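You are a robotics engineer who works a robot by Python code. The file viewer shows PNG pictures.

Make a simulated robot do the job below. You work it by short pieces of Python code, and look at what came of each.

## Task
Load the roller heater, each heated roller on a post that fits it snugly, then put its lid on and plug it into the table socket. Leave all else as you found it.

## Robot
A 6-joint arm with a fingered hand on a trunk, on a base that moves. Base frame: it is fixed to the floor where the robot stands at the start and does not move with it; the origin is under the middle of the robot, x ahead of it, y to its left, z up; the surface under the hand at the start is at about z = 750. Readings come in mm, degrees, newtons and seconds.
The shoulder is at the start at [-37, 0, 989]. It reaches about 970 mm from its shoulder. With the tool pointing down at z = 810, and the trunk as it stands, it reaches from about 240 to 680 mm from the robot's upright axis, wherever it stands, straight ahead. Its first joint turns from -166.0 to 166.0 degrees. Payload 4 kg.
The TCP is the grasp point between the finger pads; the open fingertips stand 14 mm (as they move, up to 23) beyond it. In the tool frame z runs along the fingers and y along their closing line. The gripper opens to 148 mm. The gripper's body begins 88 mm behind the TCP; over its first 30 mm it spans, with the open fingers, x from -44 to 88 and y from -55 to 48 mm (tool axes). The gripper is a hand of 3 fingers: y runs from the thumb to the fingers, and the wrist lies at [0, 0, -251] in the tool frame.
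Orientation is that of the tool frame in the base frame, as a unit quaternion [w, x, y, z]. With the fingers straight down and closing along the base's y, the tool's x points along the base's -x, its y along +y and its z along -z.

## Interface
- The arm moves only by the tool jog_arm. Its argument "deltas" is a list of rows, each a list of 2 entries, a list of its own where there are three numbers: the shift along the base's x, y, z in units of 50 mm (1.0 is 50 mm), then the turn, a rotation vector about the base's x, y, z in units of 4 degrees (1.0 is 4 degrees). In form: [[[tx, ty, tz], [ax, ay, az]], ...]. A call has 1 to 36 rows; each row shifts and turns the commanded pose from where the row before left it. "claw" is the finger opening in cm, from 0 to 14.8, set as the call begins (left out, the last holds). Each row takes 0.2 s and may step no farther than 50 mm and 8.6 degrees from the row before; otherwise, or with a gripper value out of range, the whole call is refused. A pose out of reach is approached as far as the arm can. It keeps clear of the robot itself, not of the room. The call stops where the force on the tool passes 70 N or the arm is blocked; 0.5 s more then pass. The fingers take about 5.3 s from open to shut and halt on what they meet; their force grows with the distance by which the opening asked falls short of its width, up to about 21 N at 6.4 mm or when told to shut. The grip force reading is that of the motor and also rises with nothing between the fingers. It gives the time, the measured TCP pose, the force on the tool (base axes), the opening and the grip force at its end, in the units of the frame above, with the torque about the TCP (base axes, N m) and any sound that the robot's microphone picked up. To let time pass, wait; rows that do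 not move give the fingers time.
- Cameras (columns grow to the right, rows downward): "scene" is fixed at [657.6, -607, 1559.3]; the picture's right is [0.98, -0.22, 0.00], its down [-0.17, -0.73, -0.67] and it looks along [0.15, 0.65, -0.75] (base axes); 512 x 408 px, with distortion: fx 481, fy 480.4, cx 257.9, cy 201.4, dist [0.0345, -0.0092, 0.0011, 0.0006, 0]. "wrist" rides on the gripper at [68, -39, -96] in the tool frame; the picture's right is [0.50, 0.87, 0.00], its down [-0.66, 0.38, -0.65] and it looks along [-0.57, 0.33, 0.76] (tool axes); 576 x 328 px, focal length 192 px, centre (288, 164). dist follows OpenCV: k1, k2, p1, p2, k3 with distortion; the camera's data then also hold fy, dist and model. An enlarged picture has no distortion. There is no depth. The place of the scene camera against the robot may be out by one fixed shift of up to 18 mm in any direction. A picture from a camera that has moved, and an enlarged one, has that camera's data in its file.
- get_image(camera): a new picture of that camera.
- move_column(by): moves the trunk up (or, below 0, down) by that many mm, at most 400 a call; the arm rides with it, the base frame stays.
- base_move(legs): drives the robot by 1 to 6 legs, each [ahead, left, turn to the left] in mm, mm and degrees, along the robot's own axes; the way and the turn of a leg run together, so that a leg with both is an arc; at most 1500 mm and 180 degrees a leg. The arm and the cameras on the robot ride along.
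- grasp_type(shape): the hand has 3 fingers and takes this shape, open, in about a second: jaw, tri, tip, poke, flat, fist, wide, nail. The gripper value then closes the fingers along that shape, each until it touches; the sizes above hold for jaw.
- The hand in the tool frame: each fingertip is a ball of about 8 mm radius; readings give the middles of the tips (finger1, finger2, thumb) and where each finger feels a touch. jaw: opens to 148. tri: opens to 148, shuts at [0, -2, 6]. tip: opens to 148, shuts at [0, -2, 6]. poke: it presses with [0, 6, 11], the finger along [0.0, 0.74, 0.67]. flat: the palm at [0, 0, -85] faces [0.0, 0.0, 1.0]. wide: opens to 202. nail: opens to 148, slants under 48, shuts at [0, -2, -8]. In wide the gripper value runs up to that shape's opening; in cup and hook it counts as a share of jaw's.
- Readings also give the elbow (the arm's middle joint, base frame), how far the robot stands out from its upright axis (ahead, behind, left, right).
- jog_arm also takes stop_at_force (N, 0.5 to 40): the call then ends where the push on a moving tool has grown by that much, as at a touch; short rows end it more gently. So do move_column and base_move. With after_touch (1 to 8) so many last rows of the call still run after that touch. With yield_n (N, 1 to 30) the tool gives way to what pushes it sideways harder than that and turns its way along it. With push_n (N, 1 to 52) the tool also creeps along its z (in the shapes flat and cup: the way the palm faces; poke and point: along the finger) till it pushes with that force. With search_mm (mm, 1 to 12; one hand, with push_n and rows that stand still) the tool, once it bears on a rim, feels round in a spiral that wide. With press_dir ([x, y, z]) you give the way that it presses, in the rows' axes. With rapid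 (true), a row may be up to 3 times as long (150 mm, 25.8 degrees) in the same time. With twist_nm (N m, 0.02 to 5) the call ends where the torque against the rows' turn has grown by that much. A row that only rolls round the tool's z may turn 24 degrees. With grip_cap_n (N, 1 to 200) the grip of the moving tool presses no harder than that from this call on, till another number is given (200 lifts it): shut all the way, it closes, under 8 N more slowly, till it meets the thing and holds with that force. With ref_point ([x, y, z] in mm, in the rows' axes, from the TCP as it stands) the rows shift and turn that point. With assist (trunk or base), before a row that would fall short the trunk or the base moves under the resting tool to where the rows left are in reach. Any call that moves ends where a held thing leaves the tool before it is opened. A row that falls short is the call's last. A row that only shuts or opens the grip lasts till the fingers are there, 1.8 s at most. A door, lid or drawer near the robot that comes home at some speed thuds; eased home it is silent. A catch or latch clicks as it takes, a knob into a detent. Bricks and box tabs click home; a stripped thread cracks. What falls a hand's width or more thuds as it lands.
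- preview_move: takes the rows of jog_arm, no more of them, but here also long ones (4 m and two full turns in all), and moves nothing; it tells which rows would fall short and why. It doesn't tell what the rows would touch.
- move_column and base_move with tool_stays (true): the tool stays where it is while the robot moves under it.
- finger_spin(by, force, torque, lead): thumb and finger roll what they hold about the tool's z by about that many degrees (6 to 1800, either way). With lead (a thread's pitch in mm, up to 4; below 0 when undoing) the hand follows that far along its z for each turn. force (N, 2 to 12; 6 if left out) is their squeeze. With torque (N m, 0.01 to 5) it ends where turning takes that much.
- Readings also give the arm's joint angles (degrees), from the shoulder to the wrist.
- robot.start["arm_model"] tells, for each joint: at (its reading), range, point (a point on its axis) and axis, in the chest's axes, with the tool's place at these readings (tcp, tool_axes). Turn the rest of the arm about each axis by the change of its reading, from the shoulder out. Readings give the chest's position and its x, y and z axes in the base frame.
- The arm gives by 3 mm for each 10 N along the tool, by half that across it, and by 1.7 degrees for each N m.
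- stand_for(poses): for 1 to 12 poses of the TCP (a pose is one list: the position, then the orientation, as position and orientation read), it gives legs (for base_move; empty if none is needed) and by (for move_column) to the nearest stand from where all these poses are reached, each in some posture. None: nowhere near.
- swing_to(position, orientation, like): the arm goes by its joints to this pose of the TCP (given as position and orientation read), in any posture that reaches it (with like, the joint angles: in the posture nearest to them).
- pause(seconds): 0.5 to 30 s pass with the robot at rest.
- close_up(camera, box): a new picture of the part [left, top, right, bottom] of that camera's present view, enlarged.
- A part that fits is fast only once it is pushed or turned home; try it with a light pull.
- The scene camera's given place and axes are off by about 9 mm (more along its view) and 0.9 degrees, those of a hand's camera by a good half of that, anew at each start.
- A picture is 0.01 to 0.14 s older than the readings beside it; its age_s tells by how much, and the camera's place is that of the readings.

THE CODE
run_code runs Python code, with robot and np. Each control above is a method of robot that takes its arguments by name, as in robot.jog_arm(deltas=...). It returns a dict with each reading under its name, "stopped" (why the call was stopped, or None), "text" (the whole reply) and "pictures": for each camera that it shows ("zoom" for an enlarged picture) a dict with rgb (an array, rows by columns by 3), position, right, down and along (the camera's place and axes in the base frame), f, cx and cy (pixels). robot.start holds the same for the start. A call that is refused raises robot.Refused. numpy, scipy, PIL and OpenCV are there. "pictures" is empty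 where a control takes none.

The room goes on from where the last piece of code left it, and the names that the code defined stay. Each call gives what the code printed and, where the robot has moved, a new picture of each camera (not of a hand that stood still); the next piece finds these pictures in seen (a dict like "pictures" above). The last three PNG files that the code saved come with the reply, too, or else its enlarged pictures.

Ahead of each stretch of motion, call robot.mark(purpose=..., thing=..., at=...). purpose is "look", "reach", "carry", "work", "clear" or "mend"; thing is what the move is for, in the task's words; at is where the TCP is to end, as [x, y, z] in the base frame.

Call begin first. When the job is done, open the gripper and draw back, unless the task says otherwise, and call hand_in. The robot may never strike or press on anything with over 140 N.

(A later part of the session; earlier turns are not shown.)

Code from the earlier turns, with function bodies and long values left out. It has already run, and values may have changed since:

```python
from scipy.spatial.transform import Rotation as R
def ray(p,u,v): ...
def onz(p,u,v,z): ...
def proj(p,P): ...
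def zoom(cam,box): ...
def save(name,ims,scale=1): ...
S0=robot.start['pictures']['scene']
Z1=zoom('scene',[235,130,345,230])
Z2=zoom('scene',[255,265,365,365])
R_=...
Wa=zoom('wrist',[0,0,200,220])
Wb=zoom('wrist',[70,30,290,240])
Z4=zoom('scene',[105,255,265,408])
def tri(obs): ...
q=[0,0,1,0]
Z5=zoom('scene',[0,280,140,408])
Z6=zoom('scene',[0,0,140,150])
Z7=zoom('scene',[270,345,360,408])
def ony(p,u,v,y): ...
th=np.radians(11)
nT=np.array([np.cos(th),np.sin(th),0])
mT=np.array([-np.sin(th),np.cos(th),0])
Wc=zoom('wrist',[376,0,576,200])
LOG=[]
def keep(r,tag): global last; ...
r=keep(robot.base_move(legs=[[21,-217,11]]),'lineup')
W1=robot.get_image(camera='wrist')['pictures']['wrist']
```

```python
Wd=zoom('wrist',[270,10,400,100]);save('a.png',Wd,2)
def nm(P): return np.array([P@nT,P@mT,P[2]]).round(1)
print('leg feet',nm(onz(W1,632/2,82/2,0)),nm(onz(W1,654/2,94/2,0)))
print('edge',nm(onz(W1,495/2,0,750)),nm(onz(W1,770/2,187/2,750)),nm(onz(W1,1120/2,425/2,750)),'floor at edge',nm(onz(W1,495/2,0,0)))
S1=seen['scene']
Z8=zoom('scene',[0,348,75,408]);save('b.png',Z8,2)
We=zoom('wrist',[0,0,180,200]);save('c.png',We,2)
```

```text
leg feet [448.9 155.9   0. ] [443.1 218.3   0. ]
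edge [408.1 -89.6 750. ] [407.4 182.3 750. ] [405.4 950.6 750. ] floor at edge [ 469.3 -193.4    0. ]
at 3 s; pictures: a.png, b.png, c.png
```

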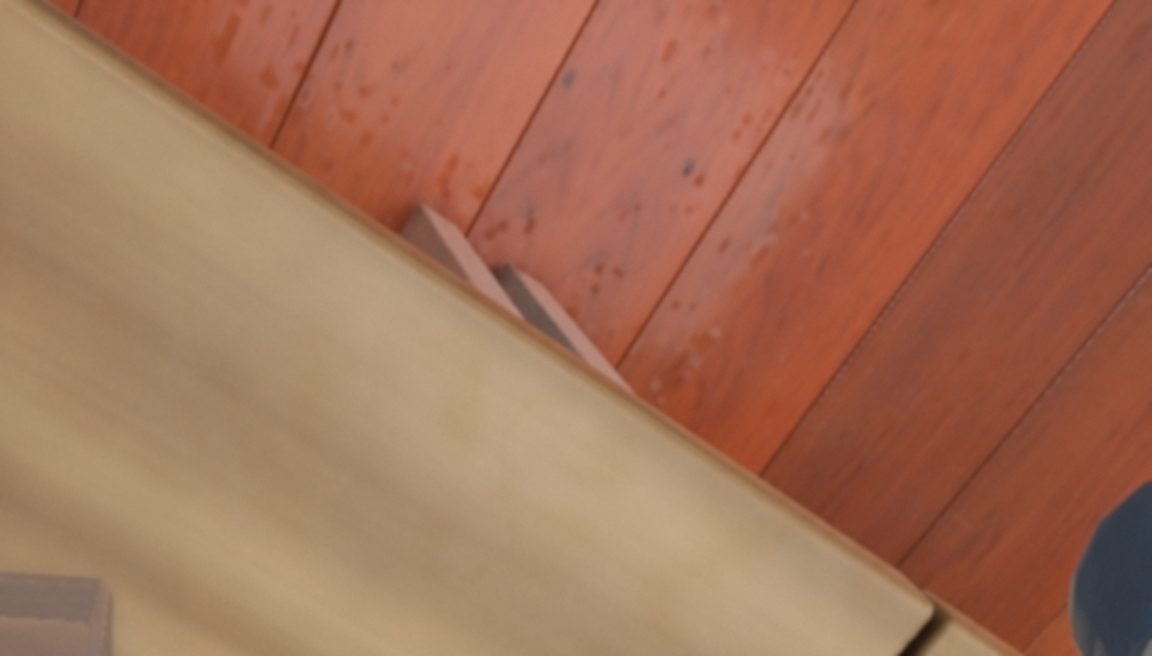

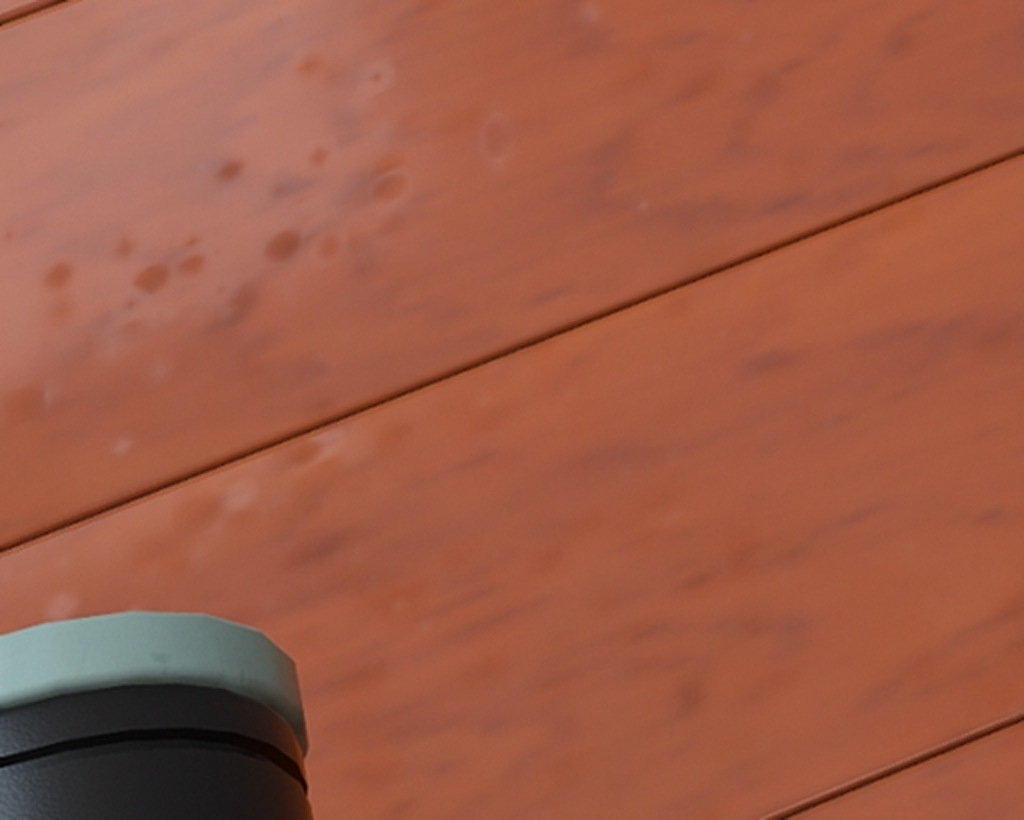

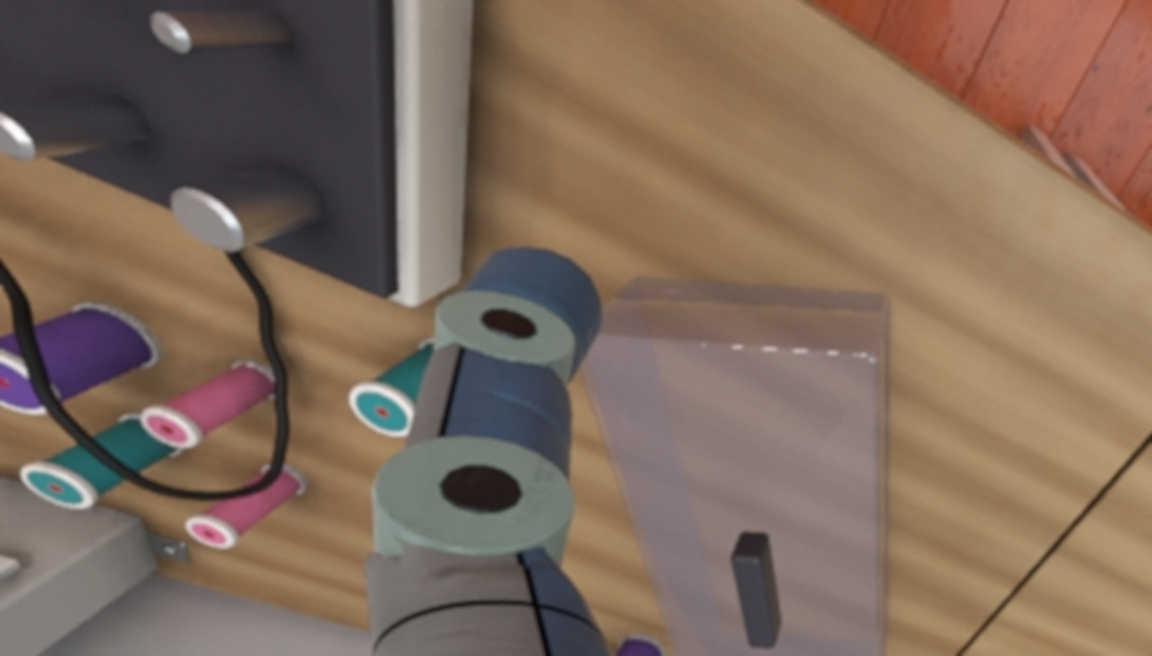

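```python
def torobot(p,x,y,h):
    Rm=R.from_euler('z',-h,degrees=True).as_matrix()
    q_=dict(p); q_['position']=Rm@(np.array(p['position'])-[x,y,0])
    for k in('right','down','along'): q_[k]=Rm@np.array(p[k])
    return q_
Z8r=torobot(Z8,39.2,-216.3,10.3)
print('knee top',tri([(Z5,75/2,278/2),(Z8r,140/2,611/2)]),'front',tri([(Z5,174/2,318/2),(Z8r,298/2,670/2)]))
# cord: intersect scene polyline with wrist polyline
cs=[(Z4,650,375),(Z4,690,418),(Z4,730,428),(Z4,780,410),(Z4,830,362),(Z4,885,335),(Z2,120,350),(Z2,200,275),(Z2,250,200),(Z2,295,100),(Z2,240,180),(Z2,180,280),(Z2,140,350),(Z2,112,480),(Z2,113,600),(Z2,108,720),(Z2,125,810)]
cw=np.array([(235,255),(262,300),(270,350),(282,400),(280,450),(268,480),(235,493),(190,497),(145,483),(100,455),(60,415),(35,370),(22,320),(0,265)])/2
cwd=np.vstack([np.linspace(cw[i],cw[i+1],20) for i in range(len(cw)-1)])
for z,u,v in cs:
    res=[tri([(z,u/2,v/2),(We,a,b)]) for a,b in cwd]
    e=np.array([x[1][0] for x in res]); idx=[i for i in range(1,len(e)-1) if e[i]<=e[max(0,i-8):i+8].min() and e[i]<8]
    print((u,v),[(res[i][0].round(0).tolist(),float(e[i])) for i in idx[:4]])
print(tri([(Z4,241/2,259/2),(We,171/2,32/2)]),tri([(Z4,437/2,186/2),(We,205/2,218/2)]),tri([(Z2,242/2,276/2),(We,168/2,428/2)]))
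```

```text
knee top (array([187.39981379,  88.50869691, 468.92326401]), [3.5, 3.5]) front (array([174.93255401, 135.75343179, 344.61508901]), [0.2, 0.2])
(650, 375) []
(690, 418) []
(730, 428) []
(780, 410) []
(830, 362) [([728.0, -184.0, 744.0], 0.0), ([721.0, -224.0, 820.0], 0.1)]
(885, 335) [([748.0, -178.0, 743.0], 0.3), ([740.0, -219.0, 821.0], 0.2)]
(120, 350) [([766.0, -167.0, 753.0], 0.3), ([756.0, -209.0, 830.0], 0.1)]
(200, 275) [([787.0, -156.0, 759.0], 0.1), ([775.0, -198.0, 834.0], 0.1)]
(250, 200) [([801.0, -147.0, 772.0], 0.1), ([790.0, -184.0, 836.0], 0.2)]
(295, 100) [([813.0, -137.0, 795.0], 0.1), ([813.0, -137.0, 795.0], 0.1), ([811.0, -147.0, 816.0], 3.0), ([811.0, -147.0, 816.0], 3.0)]
(240, 180) [([799.0, -144.0, 777.0], 0.1), ([788.0, -180.0, 838.0], 0.0)]
(180, 280) [([782.0, -156.0, 760.0], 0.0), ([771.0, -198.0, 835.0], 0.2)]
(140, 350) [([770.0, -167.0, 751.0], 0.2), ([760.0, -209.0, 829.0], 0.2), ([760.0, -209.0, 829.0], 0.2)]
(112, 480) [([760.0, -186.0, 730.0], 0.0), ([750.0, -228.0, 811.0], 0.1)]
(113, 600) [([755.0, -206.0, 711.0], 0.1), ([746.0, -246.0, 796.0], 0.1)]
(108, 720) []
(125, 810) []
(array([ 548.92727967, -157.09277791,  839.9274947 ]), [2.6, 2.6]) (array([ 611.41808408, -144.50437192,  840.89515214]), [2.7, 2.7]) (array([ 791.50996956, -179.40168828,  802.45700741]), [3.4, 3.4])
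at 3 s; pictures: none, as the robot has not moved
```

```python
robot.mark(purpose='reach',thing='heated rollers',at=[720,155,1010])
r=keep(robot.base_move(legs=[[215,22,0]]),'drive1')
W2=robot.get_image(camera='wrist')['pictures']['wrist']
Z9=zoom('scene',[0,250,160,408]);save('a.png',Z9,2);save('b.png',W2,2)
```

```text
drive1 | t: 4.6 | position: [640.7, 143.6, 1008.5] | orientation: [0.0, -0.091, 0.996, 0.0] | ft_force: [0.9, 0.6, 0.3] | ft_torque: [-0.02, 0.0, -0.01] | finger_gap: 147.8 | gripper_force: 0.0 | fingertips: [[70.9, 40.3, 5.8], [-72.4, 41.1, 6.2], [0.3, -82.8, 6.4]] | joint angles: [-28.0, 14.0, 0.0, 80.9, -5.6, 74.9, -61.0] | trunk travel left (down, up): [-138.0, 179.0] | robot x, y, heading: [242.3, -156.3, 10.6] | chest position: [177.2, -169.7, 993.4]
at 5 s; pictures: scene, wrist, a.png, b.png
```

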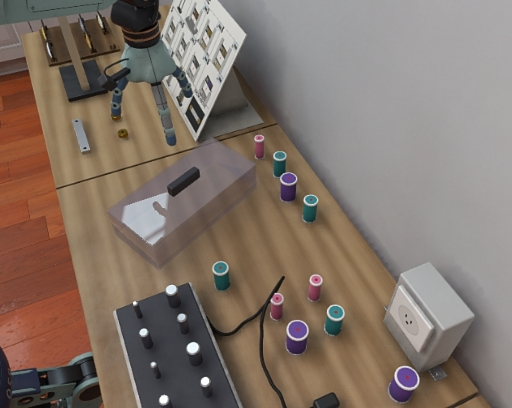

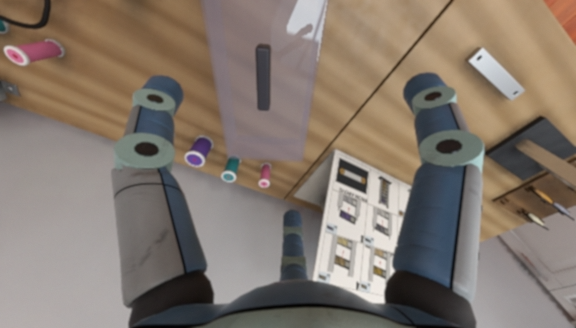

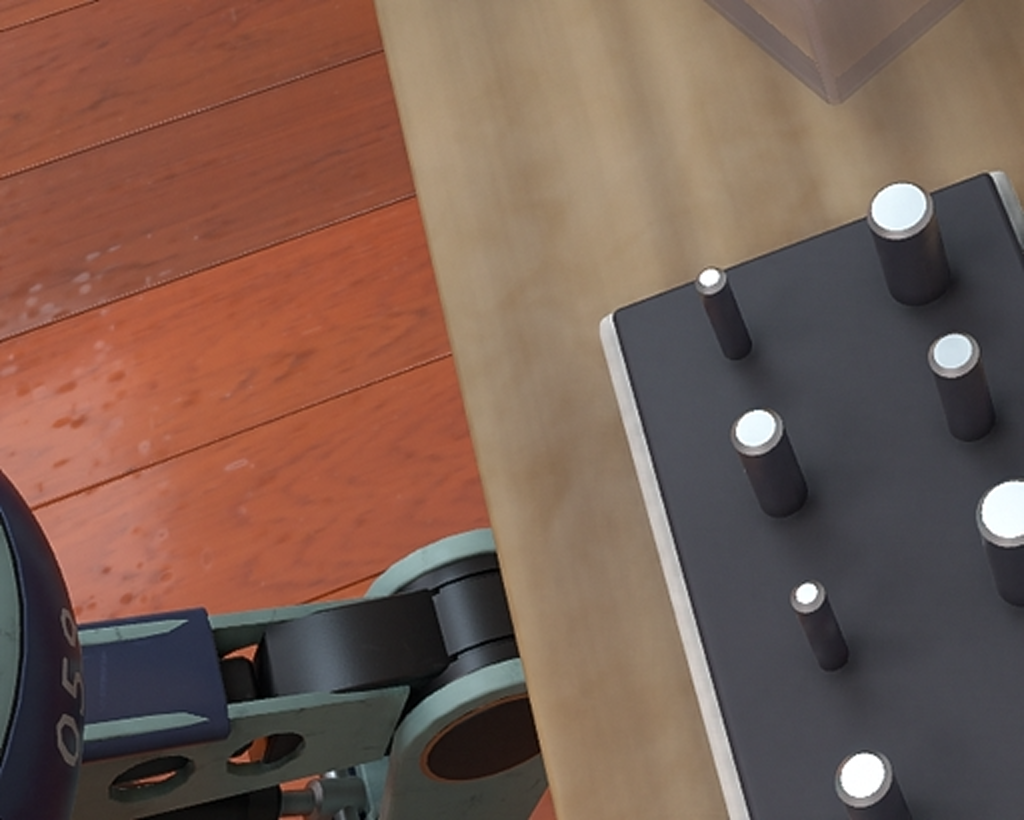

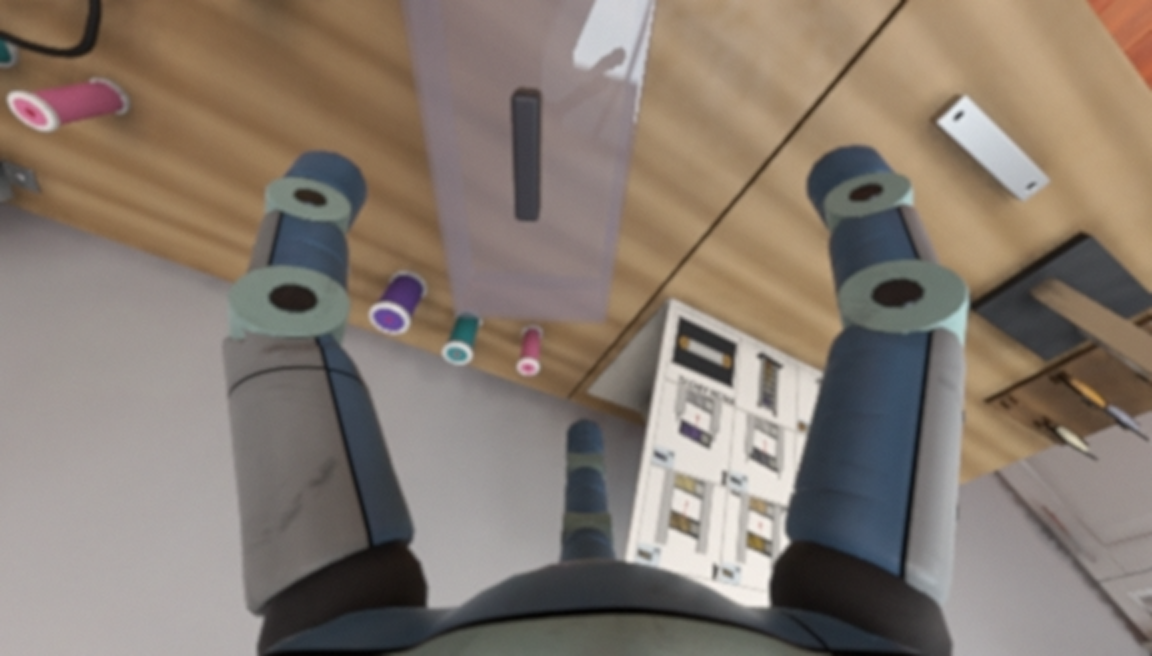

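```python
def onplane(p,u,v,nv,c):
    o,d=ray(p,u,v); return o+d*(c-o@nv)/(d@nv)
print('trunk front',nm(onplane(Z9,85/2,690/2,mT,-200)),'thigh',nm(onplane(Z9,220/2,675/2,mT,-200)),nm(onplane(Z9,90/2,690/2,mT,-200)),nm(onplane(Z9,330/2,650/2,mT,-200)),nm(onplane(Z9,480/2,610/2,mT,-200)))
AM=robot.start['arm_model']
def fk(qd):
    Rm=np.eye(3);t=np.zeros(3);pts=[]
    for i in range(7):
        ax=np.array(AM['axis'][i]);p=np.array(AM['point'][i]);pts.append(Rm@p+t)
        if np.linalg.norm(ax)<.5: continue
        Ri=R.from_rotvec(ax/np.linalg.norm(ax)*np.radians(qd[i]-AM['at'][i])).as_matrix()
        t=t+Rm@(p-Ri@p);Rm=Rm@Ri
    return Rm@np.array(AM['tcp'])+t,Rm@np.array(AM['tool_axes']).T,pts
from scipy.optimize import least_squares
def Rq(q): return R.from_quat([q[1],q[2],q[3],q[0]])
def qR(r):
    x=r.as_quat(); return [float(x[3]),float(x[0]),float(x[1]),float(x[2])]
def down(yaw): return R.from_euler('z',yaw,degrees=True)*Rq([0,0,1,0])
def ik(P,Rt,chest=None,axes=None,q0=None):
    c=np.array(last['chest position'] if chest is None else chest);A=np.array(last['chest axes'] if axes is None else axes).T
    q0=np.array(last['joint angles'] if q0 is None else q0,float)
    def f(x):
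        p,Rm,_=fk(x); return np.r_[A@p+c-P,300*R.from_matrix(A@Rm@Rt.as_matrix().T).as_rotvec(),x[2]]
    s=least_squares(f,q0); return s.x.round(1),round(float(np.linalg.norm(s.fun)),1)
def T(n,m,z): return n*nT+m*mT+np.array([0,0,z])
for dn in (65,75,85):
    c=np.array(last['chest position'])+dn*nT
    print(dn)
    for nme,P in [('p1',T(891,87,795)),('p1up',T(885,80,850)),('t1',T(910,12,795)),('v3',T(871,-536,795)),('v3up',T(865,-536,850)),('post',T(508,-250,835))]:
        print('  ',nme,ik(P,down(-19),c))
Wf=zoom('wrist',[170,120,290,200]);Wg=zoom('wrist',[190,20,340,170]);Wh=zoom('wrist',[0,20,100,110]);Z10=zoom('scene',[100,60,205,150]);Z10r=last
save('a.png',Wf,2);save('b.png',Z10,2);save('c.png',Wh,2)
```

```text
trunk front [ 243.3 -200.   626.8] thigh [ 283.3 -200.   600.2] [ 244.6 -200.   625.4] [ 320.7 -200.   587. ] [ 375.6 -200.   572.7]
65
   p1 (array([-25. ,  61.8,  -0. ,  27.1,  -4.9,  80.6, -35.1]), 0.0)
   p1up (array([-25.1,  56.4,   0. ,  29. ,  -4.9,  84.1, -35.3]), 0.0)
   t1 (array([-18.6,  57.3,  -0. ,  35.3,  -3.8,  76.4, -41.3]), 0.0)
   v3 (array([ 28.3,  63.9,  -0. ,  23.3,   5.5,  82.6, -89. ]), 0.0)
   v3up (array([ 29. ,  60.7,  -0. ,  20.9,   5.6,  88.2, -89.1]), 0.0)
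   post (array([ 10.8,  -7.8,  -0. , 144.5,   4.1,  32.1, -74.5]), 0.0)
75
   p1 (array([-25.4,  57.6,  -0. ,  35.7,  -5.1,  76.2, -34.4]), 0.0)
   p1up (array([-25.4,  52.5,   0. ,  36.9,  -5. ,  80.1, -34.6]), 0.0)
   t1 (array([-18.9,  54.1,  -0. ,  41.9,  -3.9,  73.1, -40.8]), 0.0)
   v3 (array([ 28.7,  59.1,  -0. ,  33.2,   5.7,  77.5, -89.9]), 0.0)
   v3up (array([ 29.4,  55.3,  -0. ,  32. ,   5.7,  82.6, -90.1]), 0.0)
   post (array([ 11.3,  -9.1,   0. , 146.1,   4.3,  31.7, -75.2]), 0.0)
85
   p1 (array([-25.7,  54.6,  -0. ,  41.9,  -5.2,  73.1, -33.7]), 0.0)
   p1up (array([-25.8,  49.6,  -0. ,  42.9,  -5.1,  77.1, -34. ]), 0.0)
   t1 (array([-19.2,  51.5,   0. ,  47.2,  -4. ,  70.3, -40.3]), 0.0)
   v3 (array([ 29.1,  56. ,  -0. ,  39.8,   5.8,  74.2, -90.7]), 0.0)
   v3up (array([ 29.8,  52. ,  -0. ,  38.8,   5.8,  79.2, -90.9]), 0.0)
   post (array([ 11.7, -10.4,  -0. , 147.7,   4.5,  31.4, -75.8]), 0.0)
at 5 s; pictures: a.png, b.png, c.png
```

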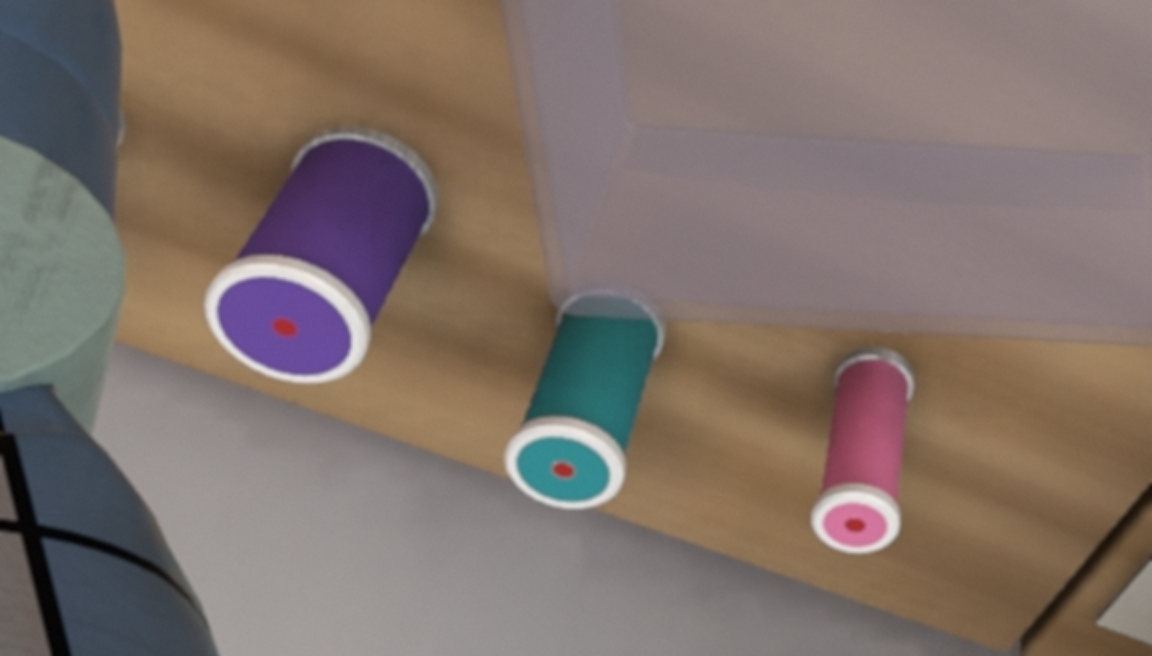

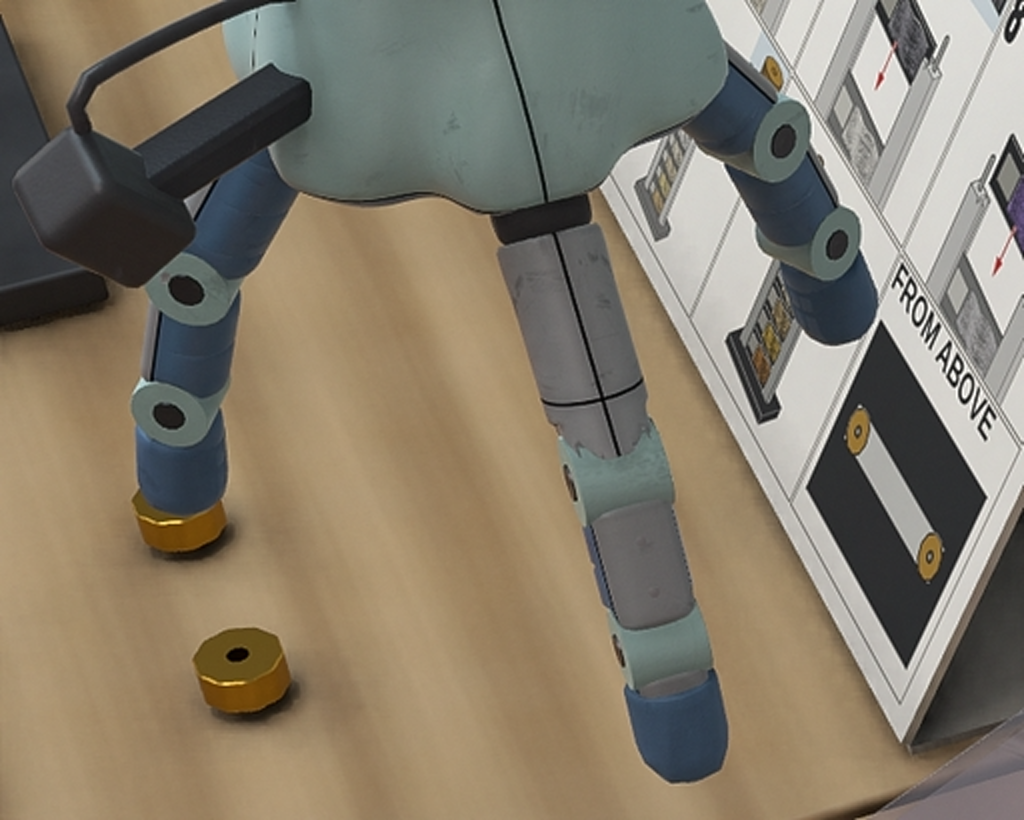

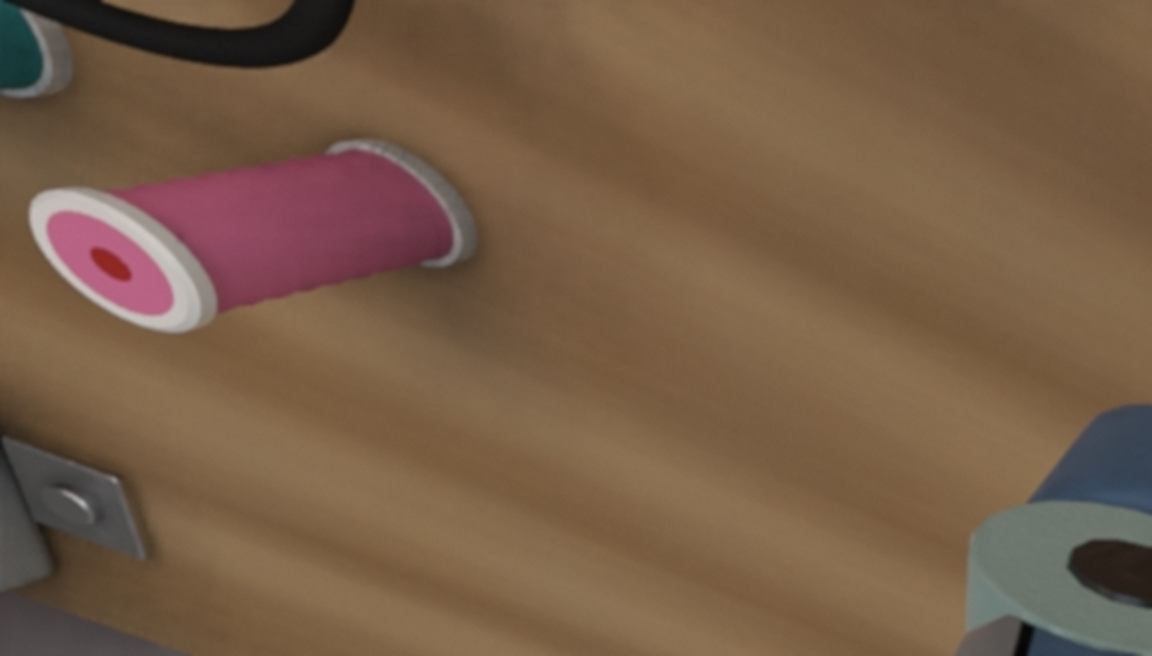

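```python
def cur(): return np.array(last['position'],float),Rq(last['orientation'])
def path_rows(wps,Rt=None,vmax=40,blend=35,nmin=3,P0=None,R0=None,rot_span=(0,1),amax=7.5):
    if P0 is None: P0,R0=cur()
    pts=[np.array(P0,float)]+[np.array(w,float) for w in wps]
    dense=[pts[0]]
    for i in range(1,len(pts)-1):
        a,b,c=pts[i-1:i+2]; la=np.linalg.norm(b-a);lc=np.linalg.norm(c-b)
        bl=blend[i-1] if isinstance(blend,(list,tuple)) else blend
        s0=b+(a-b)*min(bl/la,.5); s1=b+(c-b)*min(bl/lc,.5)
        for t in np.linspace(0,1,15): dense.append((1-t)**2*s0+2*t*(1-t)*b+t*t*s1)
    dense.append(pts[-1]); dense=np.array(dense)
    s=np.r_[0,np.cumsum(np.linalg.norm(np.diff(dense,axis=0),axis=1))]; L=s[-1]
    rv=np.zeros(3) if Rt is None else np.degrees((Rt*R0.inv()).as_rotvec())
    N=nmin
    while True:
        w=np.array([min(1,(i+.6)/2.6,(N-i-.4)/3.2) for i in range(N)]); u=np.r_[0,np.cumsum(w)]/w.sum()
        ur=np.clip((u-rot_span[0])/(rot_span[1]-rot_span[0]),0,1)
        if np.diff(u).max()*L<=vmax and np.diff(ur).max()*np.linalg.norm(rv)<=amax: break
        N+=1
    P=np.c_[[np.interp(u*L,s,dense[:,k]) for k in range(3)]].T
    return [[(d/50).tolist(),(rv*a/4).tolist()] for d,a in zip(np.diff(P,axis=0),np.diff(ur))]
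def go(tag,wps,Rt=None,vmax=40,blend=35,nmin=3,rot_span=(0,1),hold=0,amax=7.5,**kw):
    rows=path_rows(wps,Rt,vmax,blend,nmin,rot_span=rot_span,amax=amax)+[[[0,0,0],[0,0,0]]]*hold
    pv=robot.preview_move(deltas=rows)['text']
    if 'would fall short' in pv and 'would fall short: no' not in pv:
        print('PREVIEW',pv); raise RuntimeError('short')
    return keep(robot.jog_arm(deltas=rows,**kw),tag)
print(onz(Wf,285/2,327/2,810),onz(Wf,563/2,470/2,810),onz(Wf,855/2,524/2,810))
v1=onz(Wf,285/2,327/2,810)
robot.mark(purpose='reach',thing='large purple heated roller',at=[float(v1[0]),float(v1[1]),797])
r=keep(robot.base_move(legs=[[69,0,0]]),'drive2')
W3=r['pictures'].get('wrist')
Wi=zoom('wrist',[130,60,290,170])
print(robot.preview_move(deltas=path_rows([[v1[0],v1[1],865]],down(-19),nmin=16))['text'])
save('a.png',Wi,2)
```

```text
[885.50362781 109.83269263 810.        ] [885.12174763 185.14484006 810.        ] [851.99395759 255.47130801 810.        ]
drive2 | t: 5.9 | position: [707.1, 156.7, 1008.5] | orientation: [0.0, -0.091, 0.996, 0.0] | ft_force: [0.1, 0.4, 0.1] | ft_torque: [0.0, -0.02, -0.01] | finger_gap: 147.8 | gripper_force: 0.0 | fingertips: [[70.9, 40.3, 5.8], [-72.4, 41.1, 6.2], [0.3, -82.8, 6.4]] | joint angles: [-28.0, 14.0, 0.0, 80.9, -5.6, 74.9, -61.0] | trunk travel left (down, up): [-138.0, 179.0] | robot x, y, heading: [312.7, -140.8, 10.4] | chest position: [244.5, -156.1, 995.4]
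every row is in reach
fingertips at the last pose, as now bent (base frame): [[833.0, 171.0, 859.0], [967.0, 124.0, 859.0], [860.0, 31.0, 859.0]]
at 6 s; pictures: scene, wrist, a.png
```

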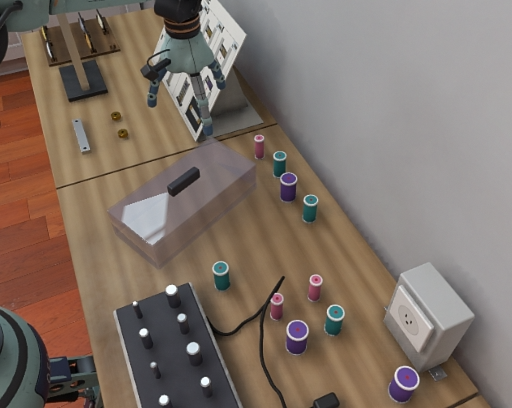

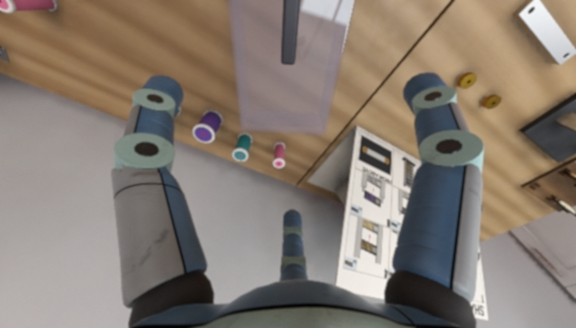

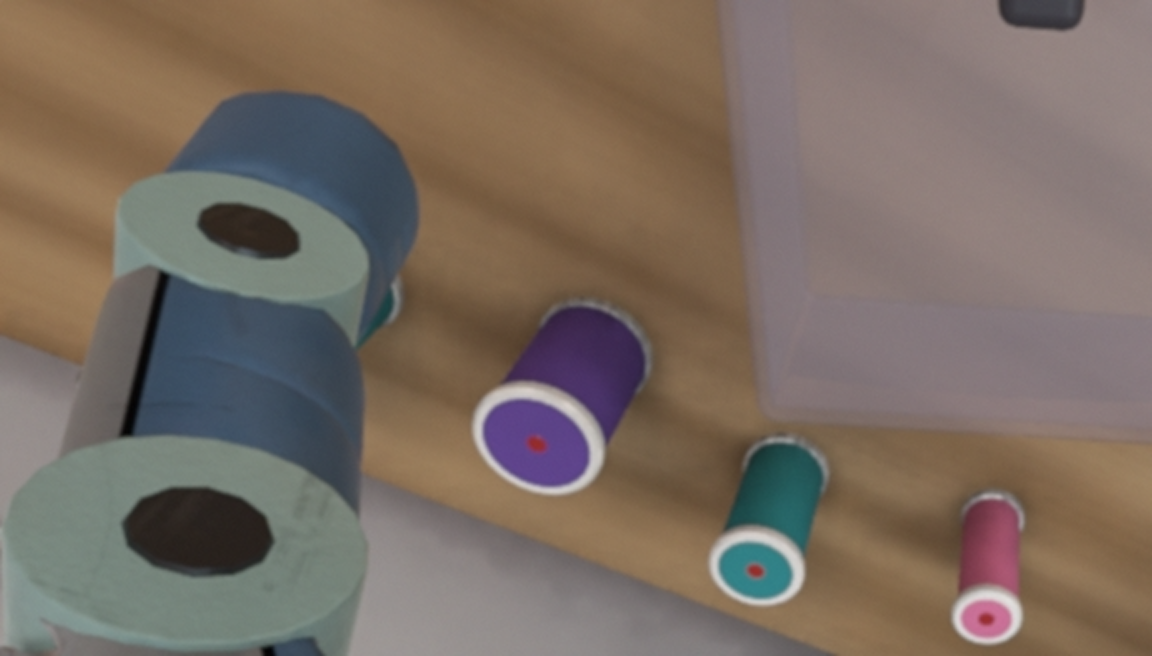

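```python
r=go('hover v1',[[860,116,920],[885,110,850]],down(-19),nmin=15,claw=5.8,blend=50)
Wj=zoom('wrist',[188,60,388,200]); W4=robot.get_image(camera='wrist')['pictures']['wrist']
Z11=zoom('scene',[235,110,345,210]);Z11r=last
save('a.png',W4,2);save('b.png',Z11,2)
```

```text
hover v1 | t: 9.1 | position: [885.1, 108.0, 851.3] | orientation: [0.001, 0.164, 0.986, -0.001] | ft_force: [-0.3, -0.2, 0.4] | ft_torque: [0.01, -0.01, 0.01] | finger_gap: 56.1 | gripper_force: 0.0 | fingertips: [[31.8, 18.1, 6.0], [-31.9, 18.4, 6.1], [-0.2, -36.5, 5.8]] | joint angles: [-13.3, 42.9, 0.0, 54.6, -3.0, 71.3, -46.7] | joints allow a turn about the tool's z of: [220.0, -120.0] | trunk travel left (down, up): [-138.0, 179.0] | robot x, y, heading: [313.0, -140.7, 10.4] | chest position: [244.6, -156.1, 995.3]
at 9 s; pictures: scene, wrist, a.png, b.png
```

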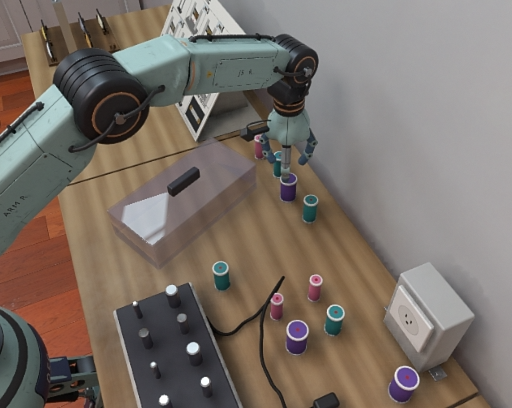

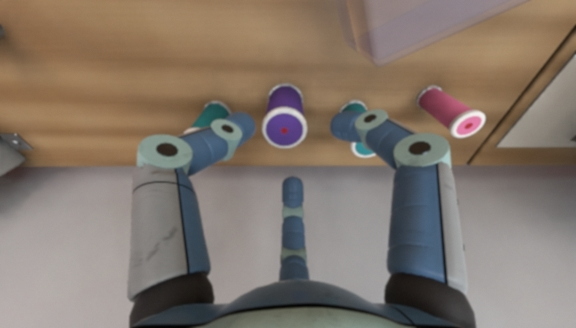

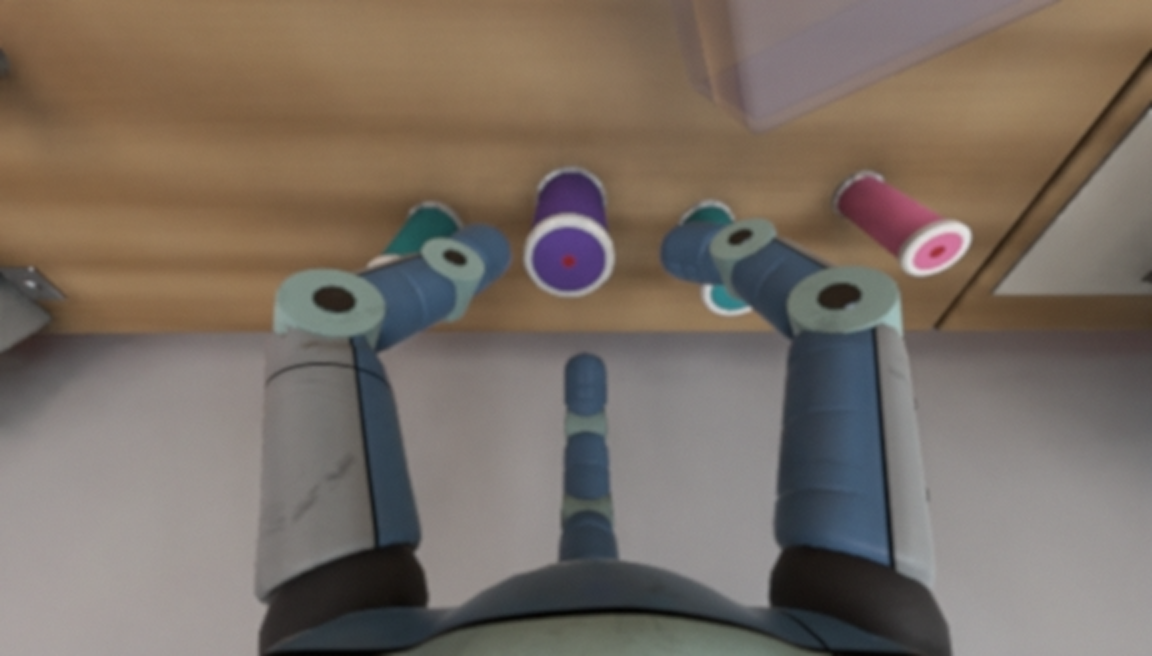

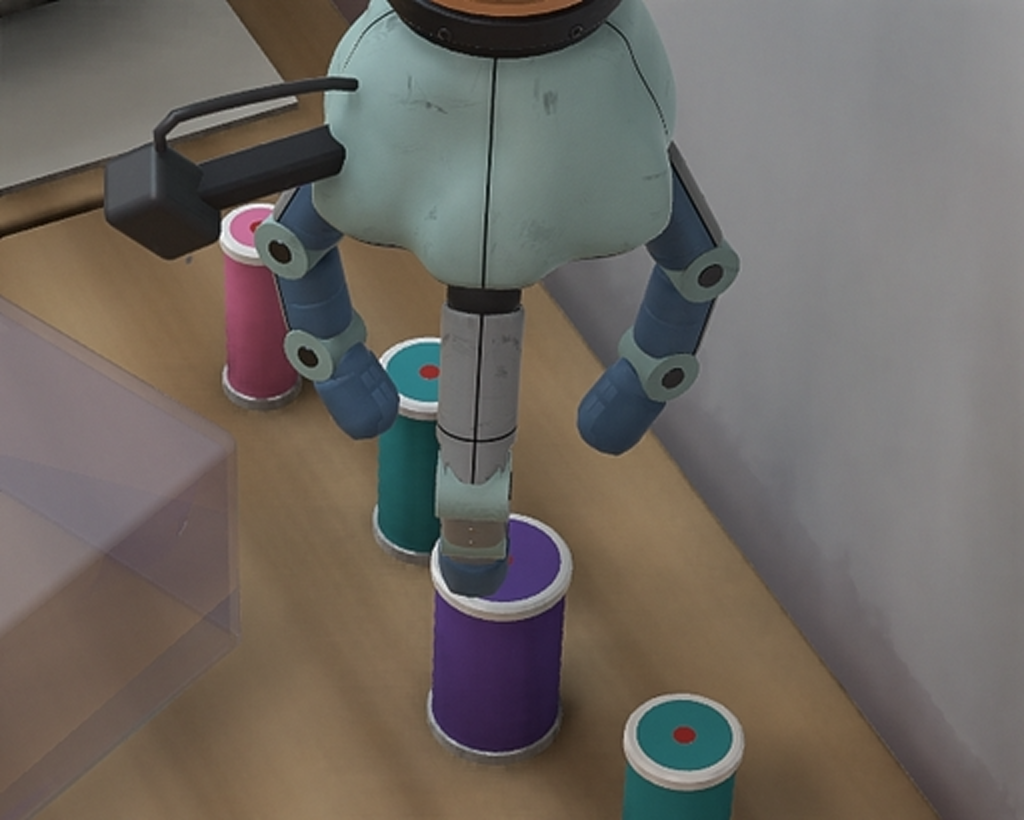

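```python
def reddot(p,u,v,rad=9):
    im=p['rgb'].astype(float); u0,v0=int(round(u)),int(round(v))
    y0,y1,x0,x1=max(0,v0-rad),min(im.shape[0],v0+rad+1),max(0,u0-rad),min(im.shape[1],u0+rad+1)
    s=im[y0:y1,x0:x1]; sc=(s[...,0]-s[...,2])/(s.sum(-1)+30)
    lo=np.median(sc);hi=sc.max(); w=np.clip((sc-lo)/(hi-lo)-.35,0,.4)
    yy,xx=np.mgrid[y0:y1,x0:x1]; return float((w*xx).sum()/w.sum()+.5),float((w*yy).sum()/w.sum()+.5)
def lg(tag): return [l['r'] for l in LOG if l['tag']==tag][-1]
OBS=[] # (name, pic, u, v, reading or None(scene), sigma_px)
def addo(name,p,u,v,rd=None,sg=1.0,red=False,rad=9):
    if red: u,v=reddot(p,u,v,rad)
    OBS.append((name,{k:x for k,x in p.items() if k!='rgb'},u,v,rd,sg))
for k,(z,t,b) in R_.items(): addo(k,z,t[0]/2,t[1]/2,None,1,True)
addo('t4',Z4,701/2,69/2,None,1,True)
st=robot.start
addo('t4',Wa,76,170.5,st,1,True,6);addo('p2',Wb,42.5,210.5,st,1,True,4);addo('p1',Wb,351,294,st,1,True,3);addo('t1',Wb,304.5,292,st,1,True,4)
r1=lg('lineup')
addo('p3',We,84,214,r1,1,True,6);addo('t3',We,27.5,244,r1,1,True,6);addo('p2',We,104,266,r1,1,True,5);addo('t4',We,191,206,r1,1,True,6)
addo('F1',We,171/2,32/2,r1,2);addo('B1',We,205/2,218/2,r1,2)
r2=lg('drive1')
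addo('v1',Wf,142.5,163.5,r2,1,True);addo('t1',Wf,281.5,235,r2,1,True);addo('p1',Wf,427.5,262,r2,1,True);addo('p2',Wh,55.5,132,r2,1,True,14)
r3=lg('drive2')
addo('v1',Wi,268.5,222,r3,1,True);addo('t1',Wi,377.5,285.5,r3,1,True);addo('p1',Wi,493,309.5,r3,1,True)
r4=lg('hover v1')
addo('v1',W4,284.5,130.5,r4,1,True,5);addo('p1',W4,468.5,125.5,r4,1,True,6)
for k,t in dict(F1=(241,259),B1=(437,186),F2=(289,414),B2=(492,334),F3=(341,585),B3=(553,497),F4=(399,773),B4=(620,677)).items(): addo(k,Z4,t[0]/2,t[1]/2)
TIPS=[] # (pic,u,v,reading,index,is_wrist)
for i,uv in enumerate([(367,408),(610,422),(472,563)]): TIPS.append((Z11,uv[0]/2,uv[1]/2,r4,i,False))
for i,uv in enumerate([(182,473),(836,303),(680,738)]): TIPS.append((Z10,uv[0]/2,uv[1]/2,r2,i,False))
for i,uv in enumerate([(690,252),(585,374),(482,255)]): TIPS.append((W4,uv[0]/2,uv[1]/2,r4,i,True))
CAL=np.zeros(12)
def fix(p,rd=None,cal=None):
    cal=CAL if cal is None else cal
    q_=dict(p)
    if rd is None: dt=cal[0:3];Rm=R.from_rotvec(np.radians(cal[3:6]))
    else:
        Rt=Rq(rd['orientation']);dt=Rt.apply(cal[6:9]);Rm=R.from_rotvec(Rt.apply(np.radians(cal[9:12])))
    q_['position']=np.array(p['position'])+dt
    M=Rm.as_matrix()
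    for k in('right','down','along'): q_[k]=M@np.array(p[k])
    return q_
KNOWN=[] # (name, xyz (nan=free), sigma)
def solve(show=True):
    global CAL,LM,HZ
    names=sorted({o[0] for o in OBS})
    X0=[]
    for nme in names:
        o=[o for o in OBS if o[0]==nme][0]; X0.append(onz(o[1],o[2],o[3],840 if nme[0] in 'FB' else 810))
    def res(x,det=False):
        cal=x[:12];hz=x[12:14];L=dict(zip(names,x[14:].reshape(-1,3)));out=[];D=[]
        for nme,p,u,v,rd,sg in OBS:
            pf=fix(p,rd,cal);o,d=ray(pf,u,v);e=np.cross(L[nme]-o,d);dist=np.linalg.norm(L[nme]-o)
            s=sg*(.4 if rd is None else .3+dist*.0015); out+=list(e/s);D.append((nme,'s' if rd is None else 'w%.0f'%rd['t'],round(float(np.linalg.norm(e)),1)))
        for p,u,v,rd,i,w in TIPS:
            P=np.array(rd['position'])+Rq(rd['orientation']).apply(rd['fingertips'][i] if isinstance(i,int) else i);o,d=ray(fix(p,rd if w else None,cal),u,v);e=np.cross(P-o,d);out+=list(e/1.0);D.append(('tip',w,round(float(np.linalg.norm(e)),1)))
        for nme in names:
            if len(nme)==2 and nme[0] in 'ptv': out.append((L[nme][2]-hz[0])/.2)
            if len(nme)==2 and nme[0] in 'FB': out.append((L[nme][2]-hz[1])/.2)
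        for nme,P,sg in KNOWN:
            out+=list(np.nan_to_num((L[nme]-P)/sg))
        out+=list(cal/np.array([8]*3+[.7]*3+[4]*3+[.4]*3))
        return D if det else np.array(out)
    s=least_squares(res,np.r_[CAL,810,840,np.ravel(X0)],loss='soft_l1',f_scale=2)
    CAL=s.x[:12];HZ=s.x[12:14];LM=dict(zip(names,s.x[14:].reshape(-1,3)))
    sd=np.sqrt(np.diag(np.linalg.inv(s.jac.T@s.jac)))
    if show:
        print('cal',CAL.round(2),'sd',sd[:14].round(2),'hz',HZ.round(1))
        print({k:v.round(1).tolist() for k,v in LM.items()});print([d for d in res(s.x,True) if d[2]>.7])
solve()
```

```text
cal [ 8.06 -5.43  5.48  0.48  0.6  -0.17 -0.65 -2.73 -4.97  0.11  0.09  0.58] sd [4.09 2.57 3.23 0.19 0.18 0.2  0.64 0.79 1.13 0.15 0.11 0.13 1.18 1.54] hz [811.4 849.9]
{'B1': [611.2, -145.3, 849.9], 'B2': [622.1, -201.6, 849.9], 'B3': [633.1, -258.5, 849.9], 'B4': [644.1, -315.5, 849.9], 'F1': [548.6, -157.5, 849.9], 'F2': [559.7, -214.1, 849.9], 'F3': [570.5, -271.0, 849.9], 'F4': [581.5, -327.8, 849.9], 'p1': [858.2, 251.9, 811.4], 'p2': [869.7, -161.0, 811.4], 'p3': [790.3, -182.6, 811.5], 't1': [890.8, 180.6, 811.4], 't2': [919.5, 31.0, 811.4], 't3': [882.9, -232.2, 811.5], 't4': [703.2, -94.5, 811.5], 'v1': [890.6, 103.4, 811.4], 'v2': [809.1, -248.8, 811.4], 'v3': [953.6, -365.4, 811.4]}
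[('t1', 'w0', 3.2), ('F1', 'w3', 1.2), ('B1', 'w3', 1.8), ('t1', 'w5', 0.9), ('p2', 'w5', 0.8), ('v1', 'w6', 1.4), ('t1', 'w6', 0.8), ('p1', 'w6', 1.1), ('v1', 'w9', 0.9), ('tip', False, 1.1), ('tip', False, 1.3), ('tip', False, 0.9), ('tip', False, 0.9), ('tip', True, 1.2), ('tip', True, 1.0)]
at 9 s; pictures: none, as the robot has not moved
```

```python
print(onz(fix(W4,r4),*reddot(W4,284.5,130.5,5),811))
r=go('at v1',[[890.3,103.8,828],[890.3,103.8,801]],down(-19),vmax=20,blend=15,claw=5.0)
W5=zoom('wrist',[213,95,363,200]);r5=last
print(proj(fix(W5,r5),LM['v1']))
Z12=zoom('scene',[245,140,335,220])
save('a.png',W5,2);save('b.png',Z12,2)
```

```text
[891.29327975 102.64289205 811.        ]
at v1 | t: 10.6 | position: [891.6, 104.5, 799.7] | orientation: [0.0, 0.167, 0.986, 0.001] | ft_force: [0.2, 0.1, 0.3] | ft_torque: [-0.01, 0.01, -0.05] | finger_gap: 48.9 | gripper_force: 0.1 | fingertips: [[28.5, 16.5, 5.4], [-27.7, 16.2, 5.5], [0.0, -32.8, 5.8]] | joint angles: [-12.5, 46.5, 0.0, 56.0, -2.6, 66.1, -47.1] | joints allow a turn about the tool's z of: [220.0, -120.0] | trunk travel left (down, up): [-138.0, 179.0] | robot x, y, heading: [313.0, -140.7, 10.4] | chest position: [244.5, -156.1, 995.3]
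[[296.48642691 226.54630816]]
at 11 s; pictures: scene, wrist, a.png, b.png
```

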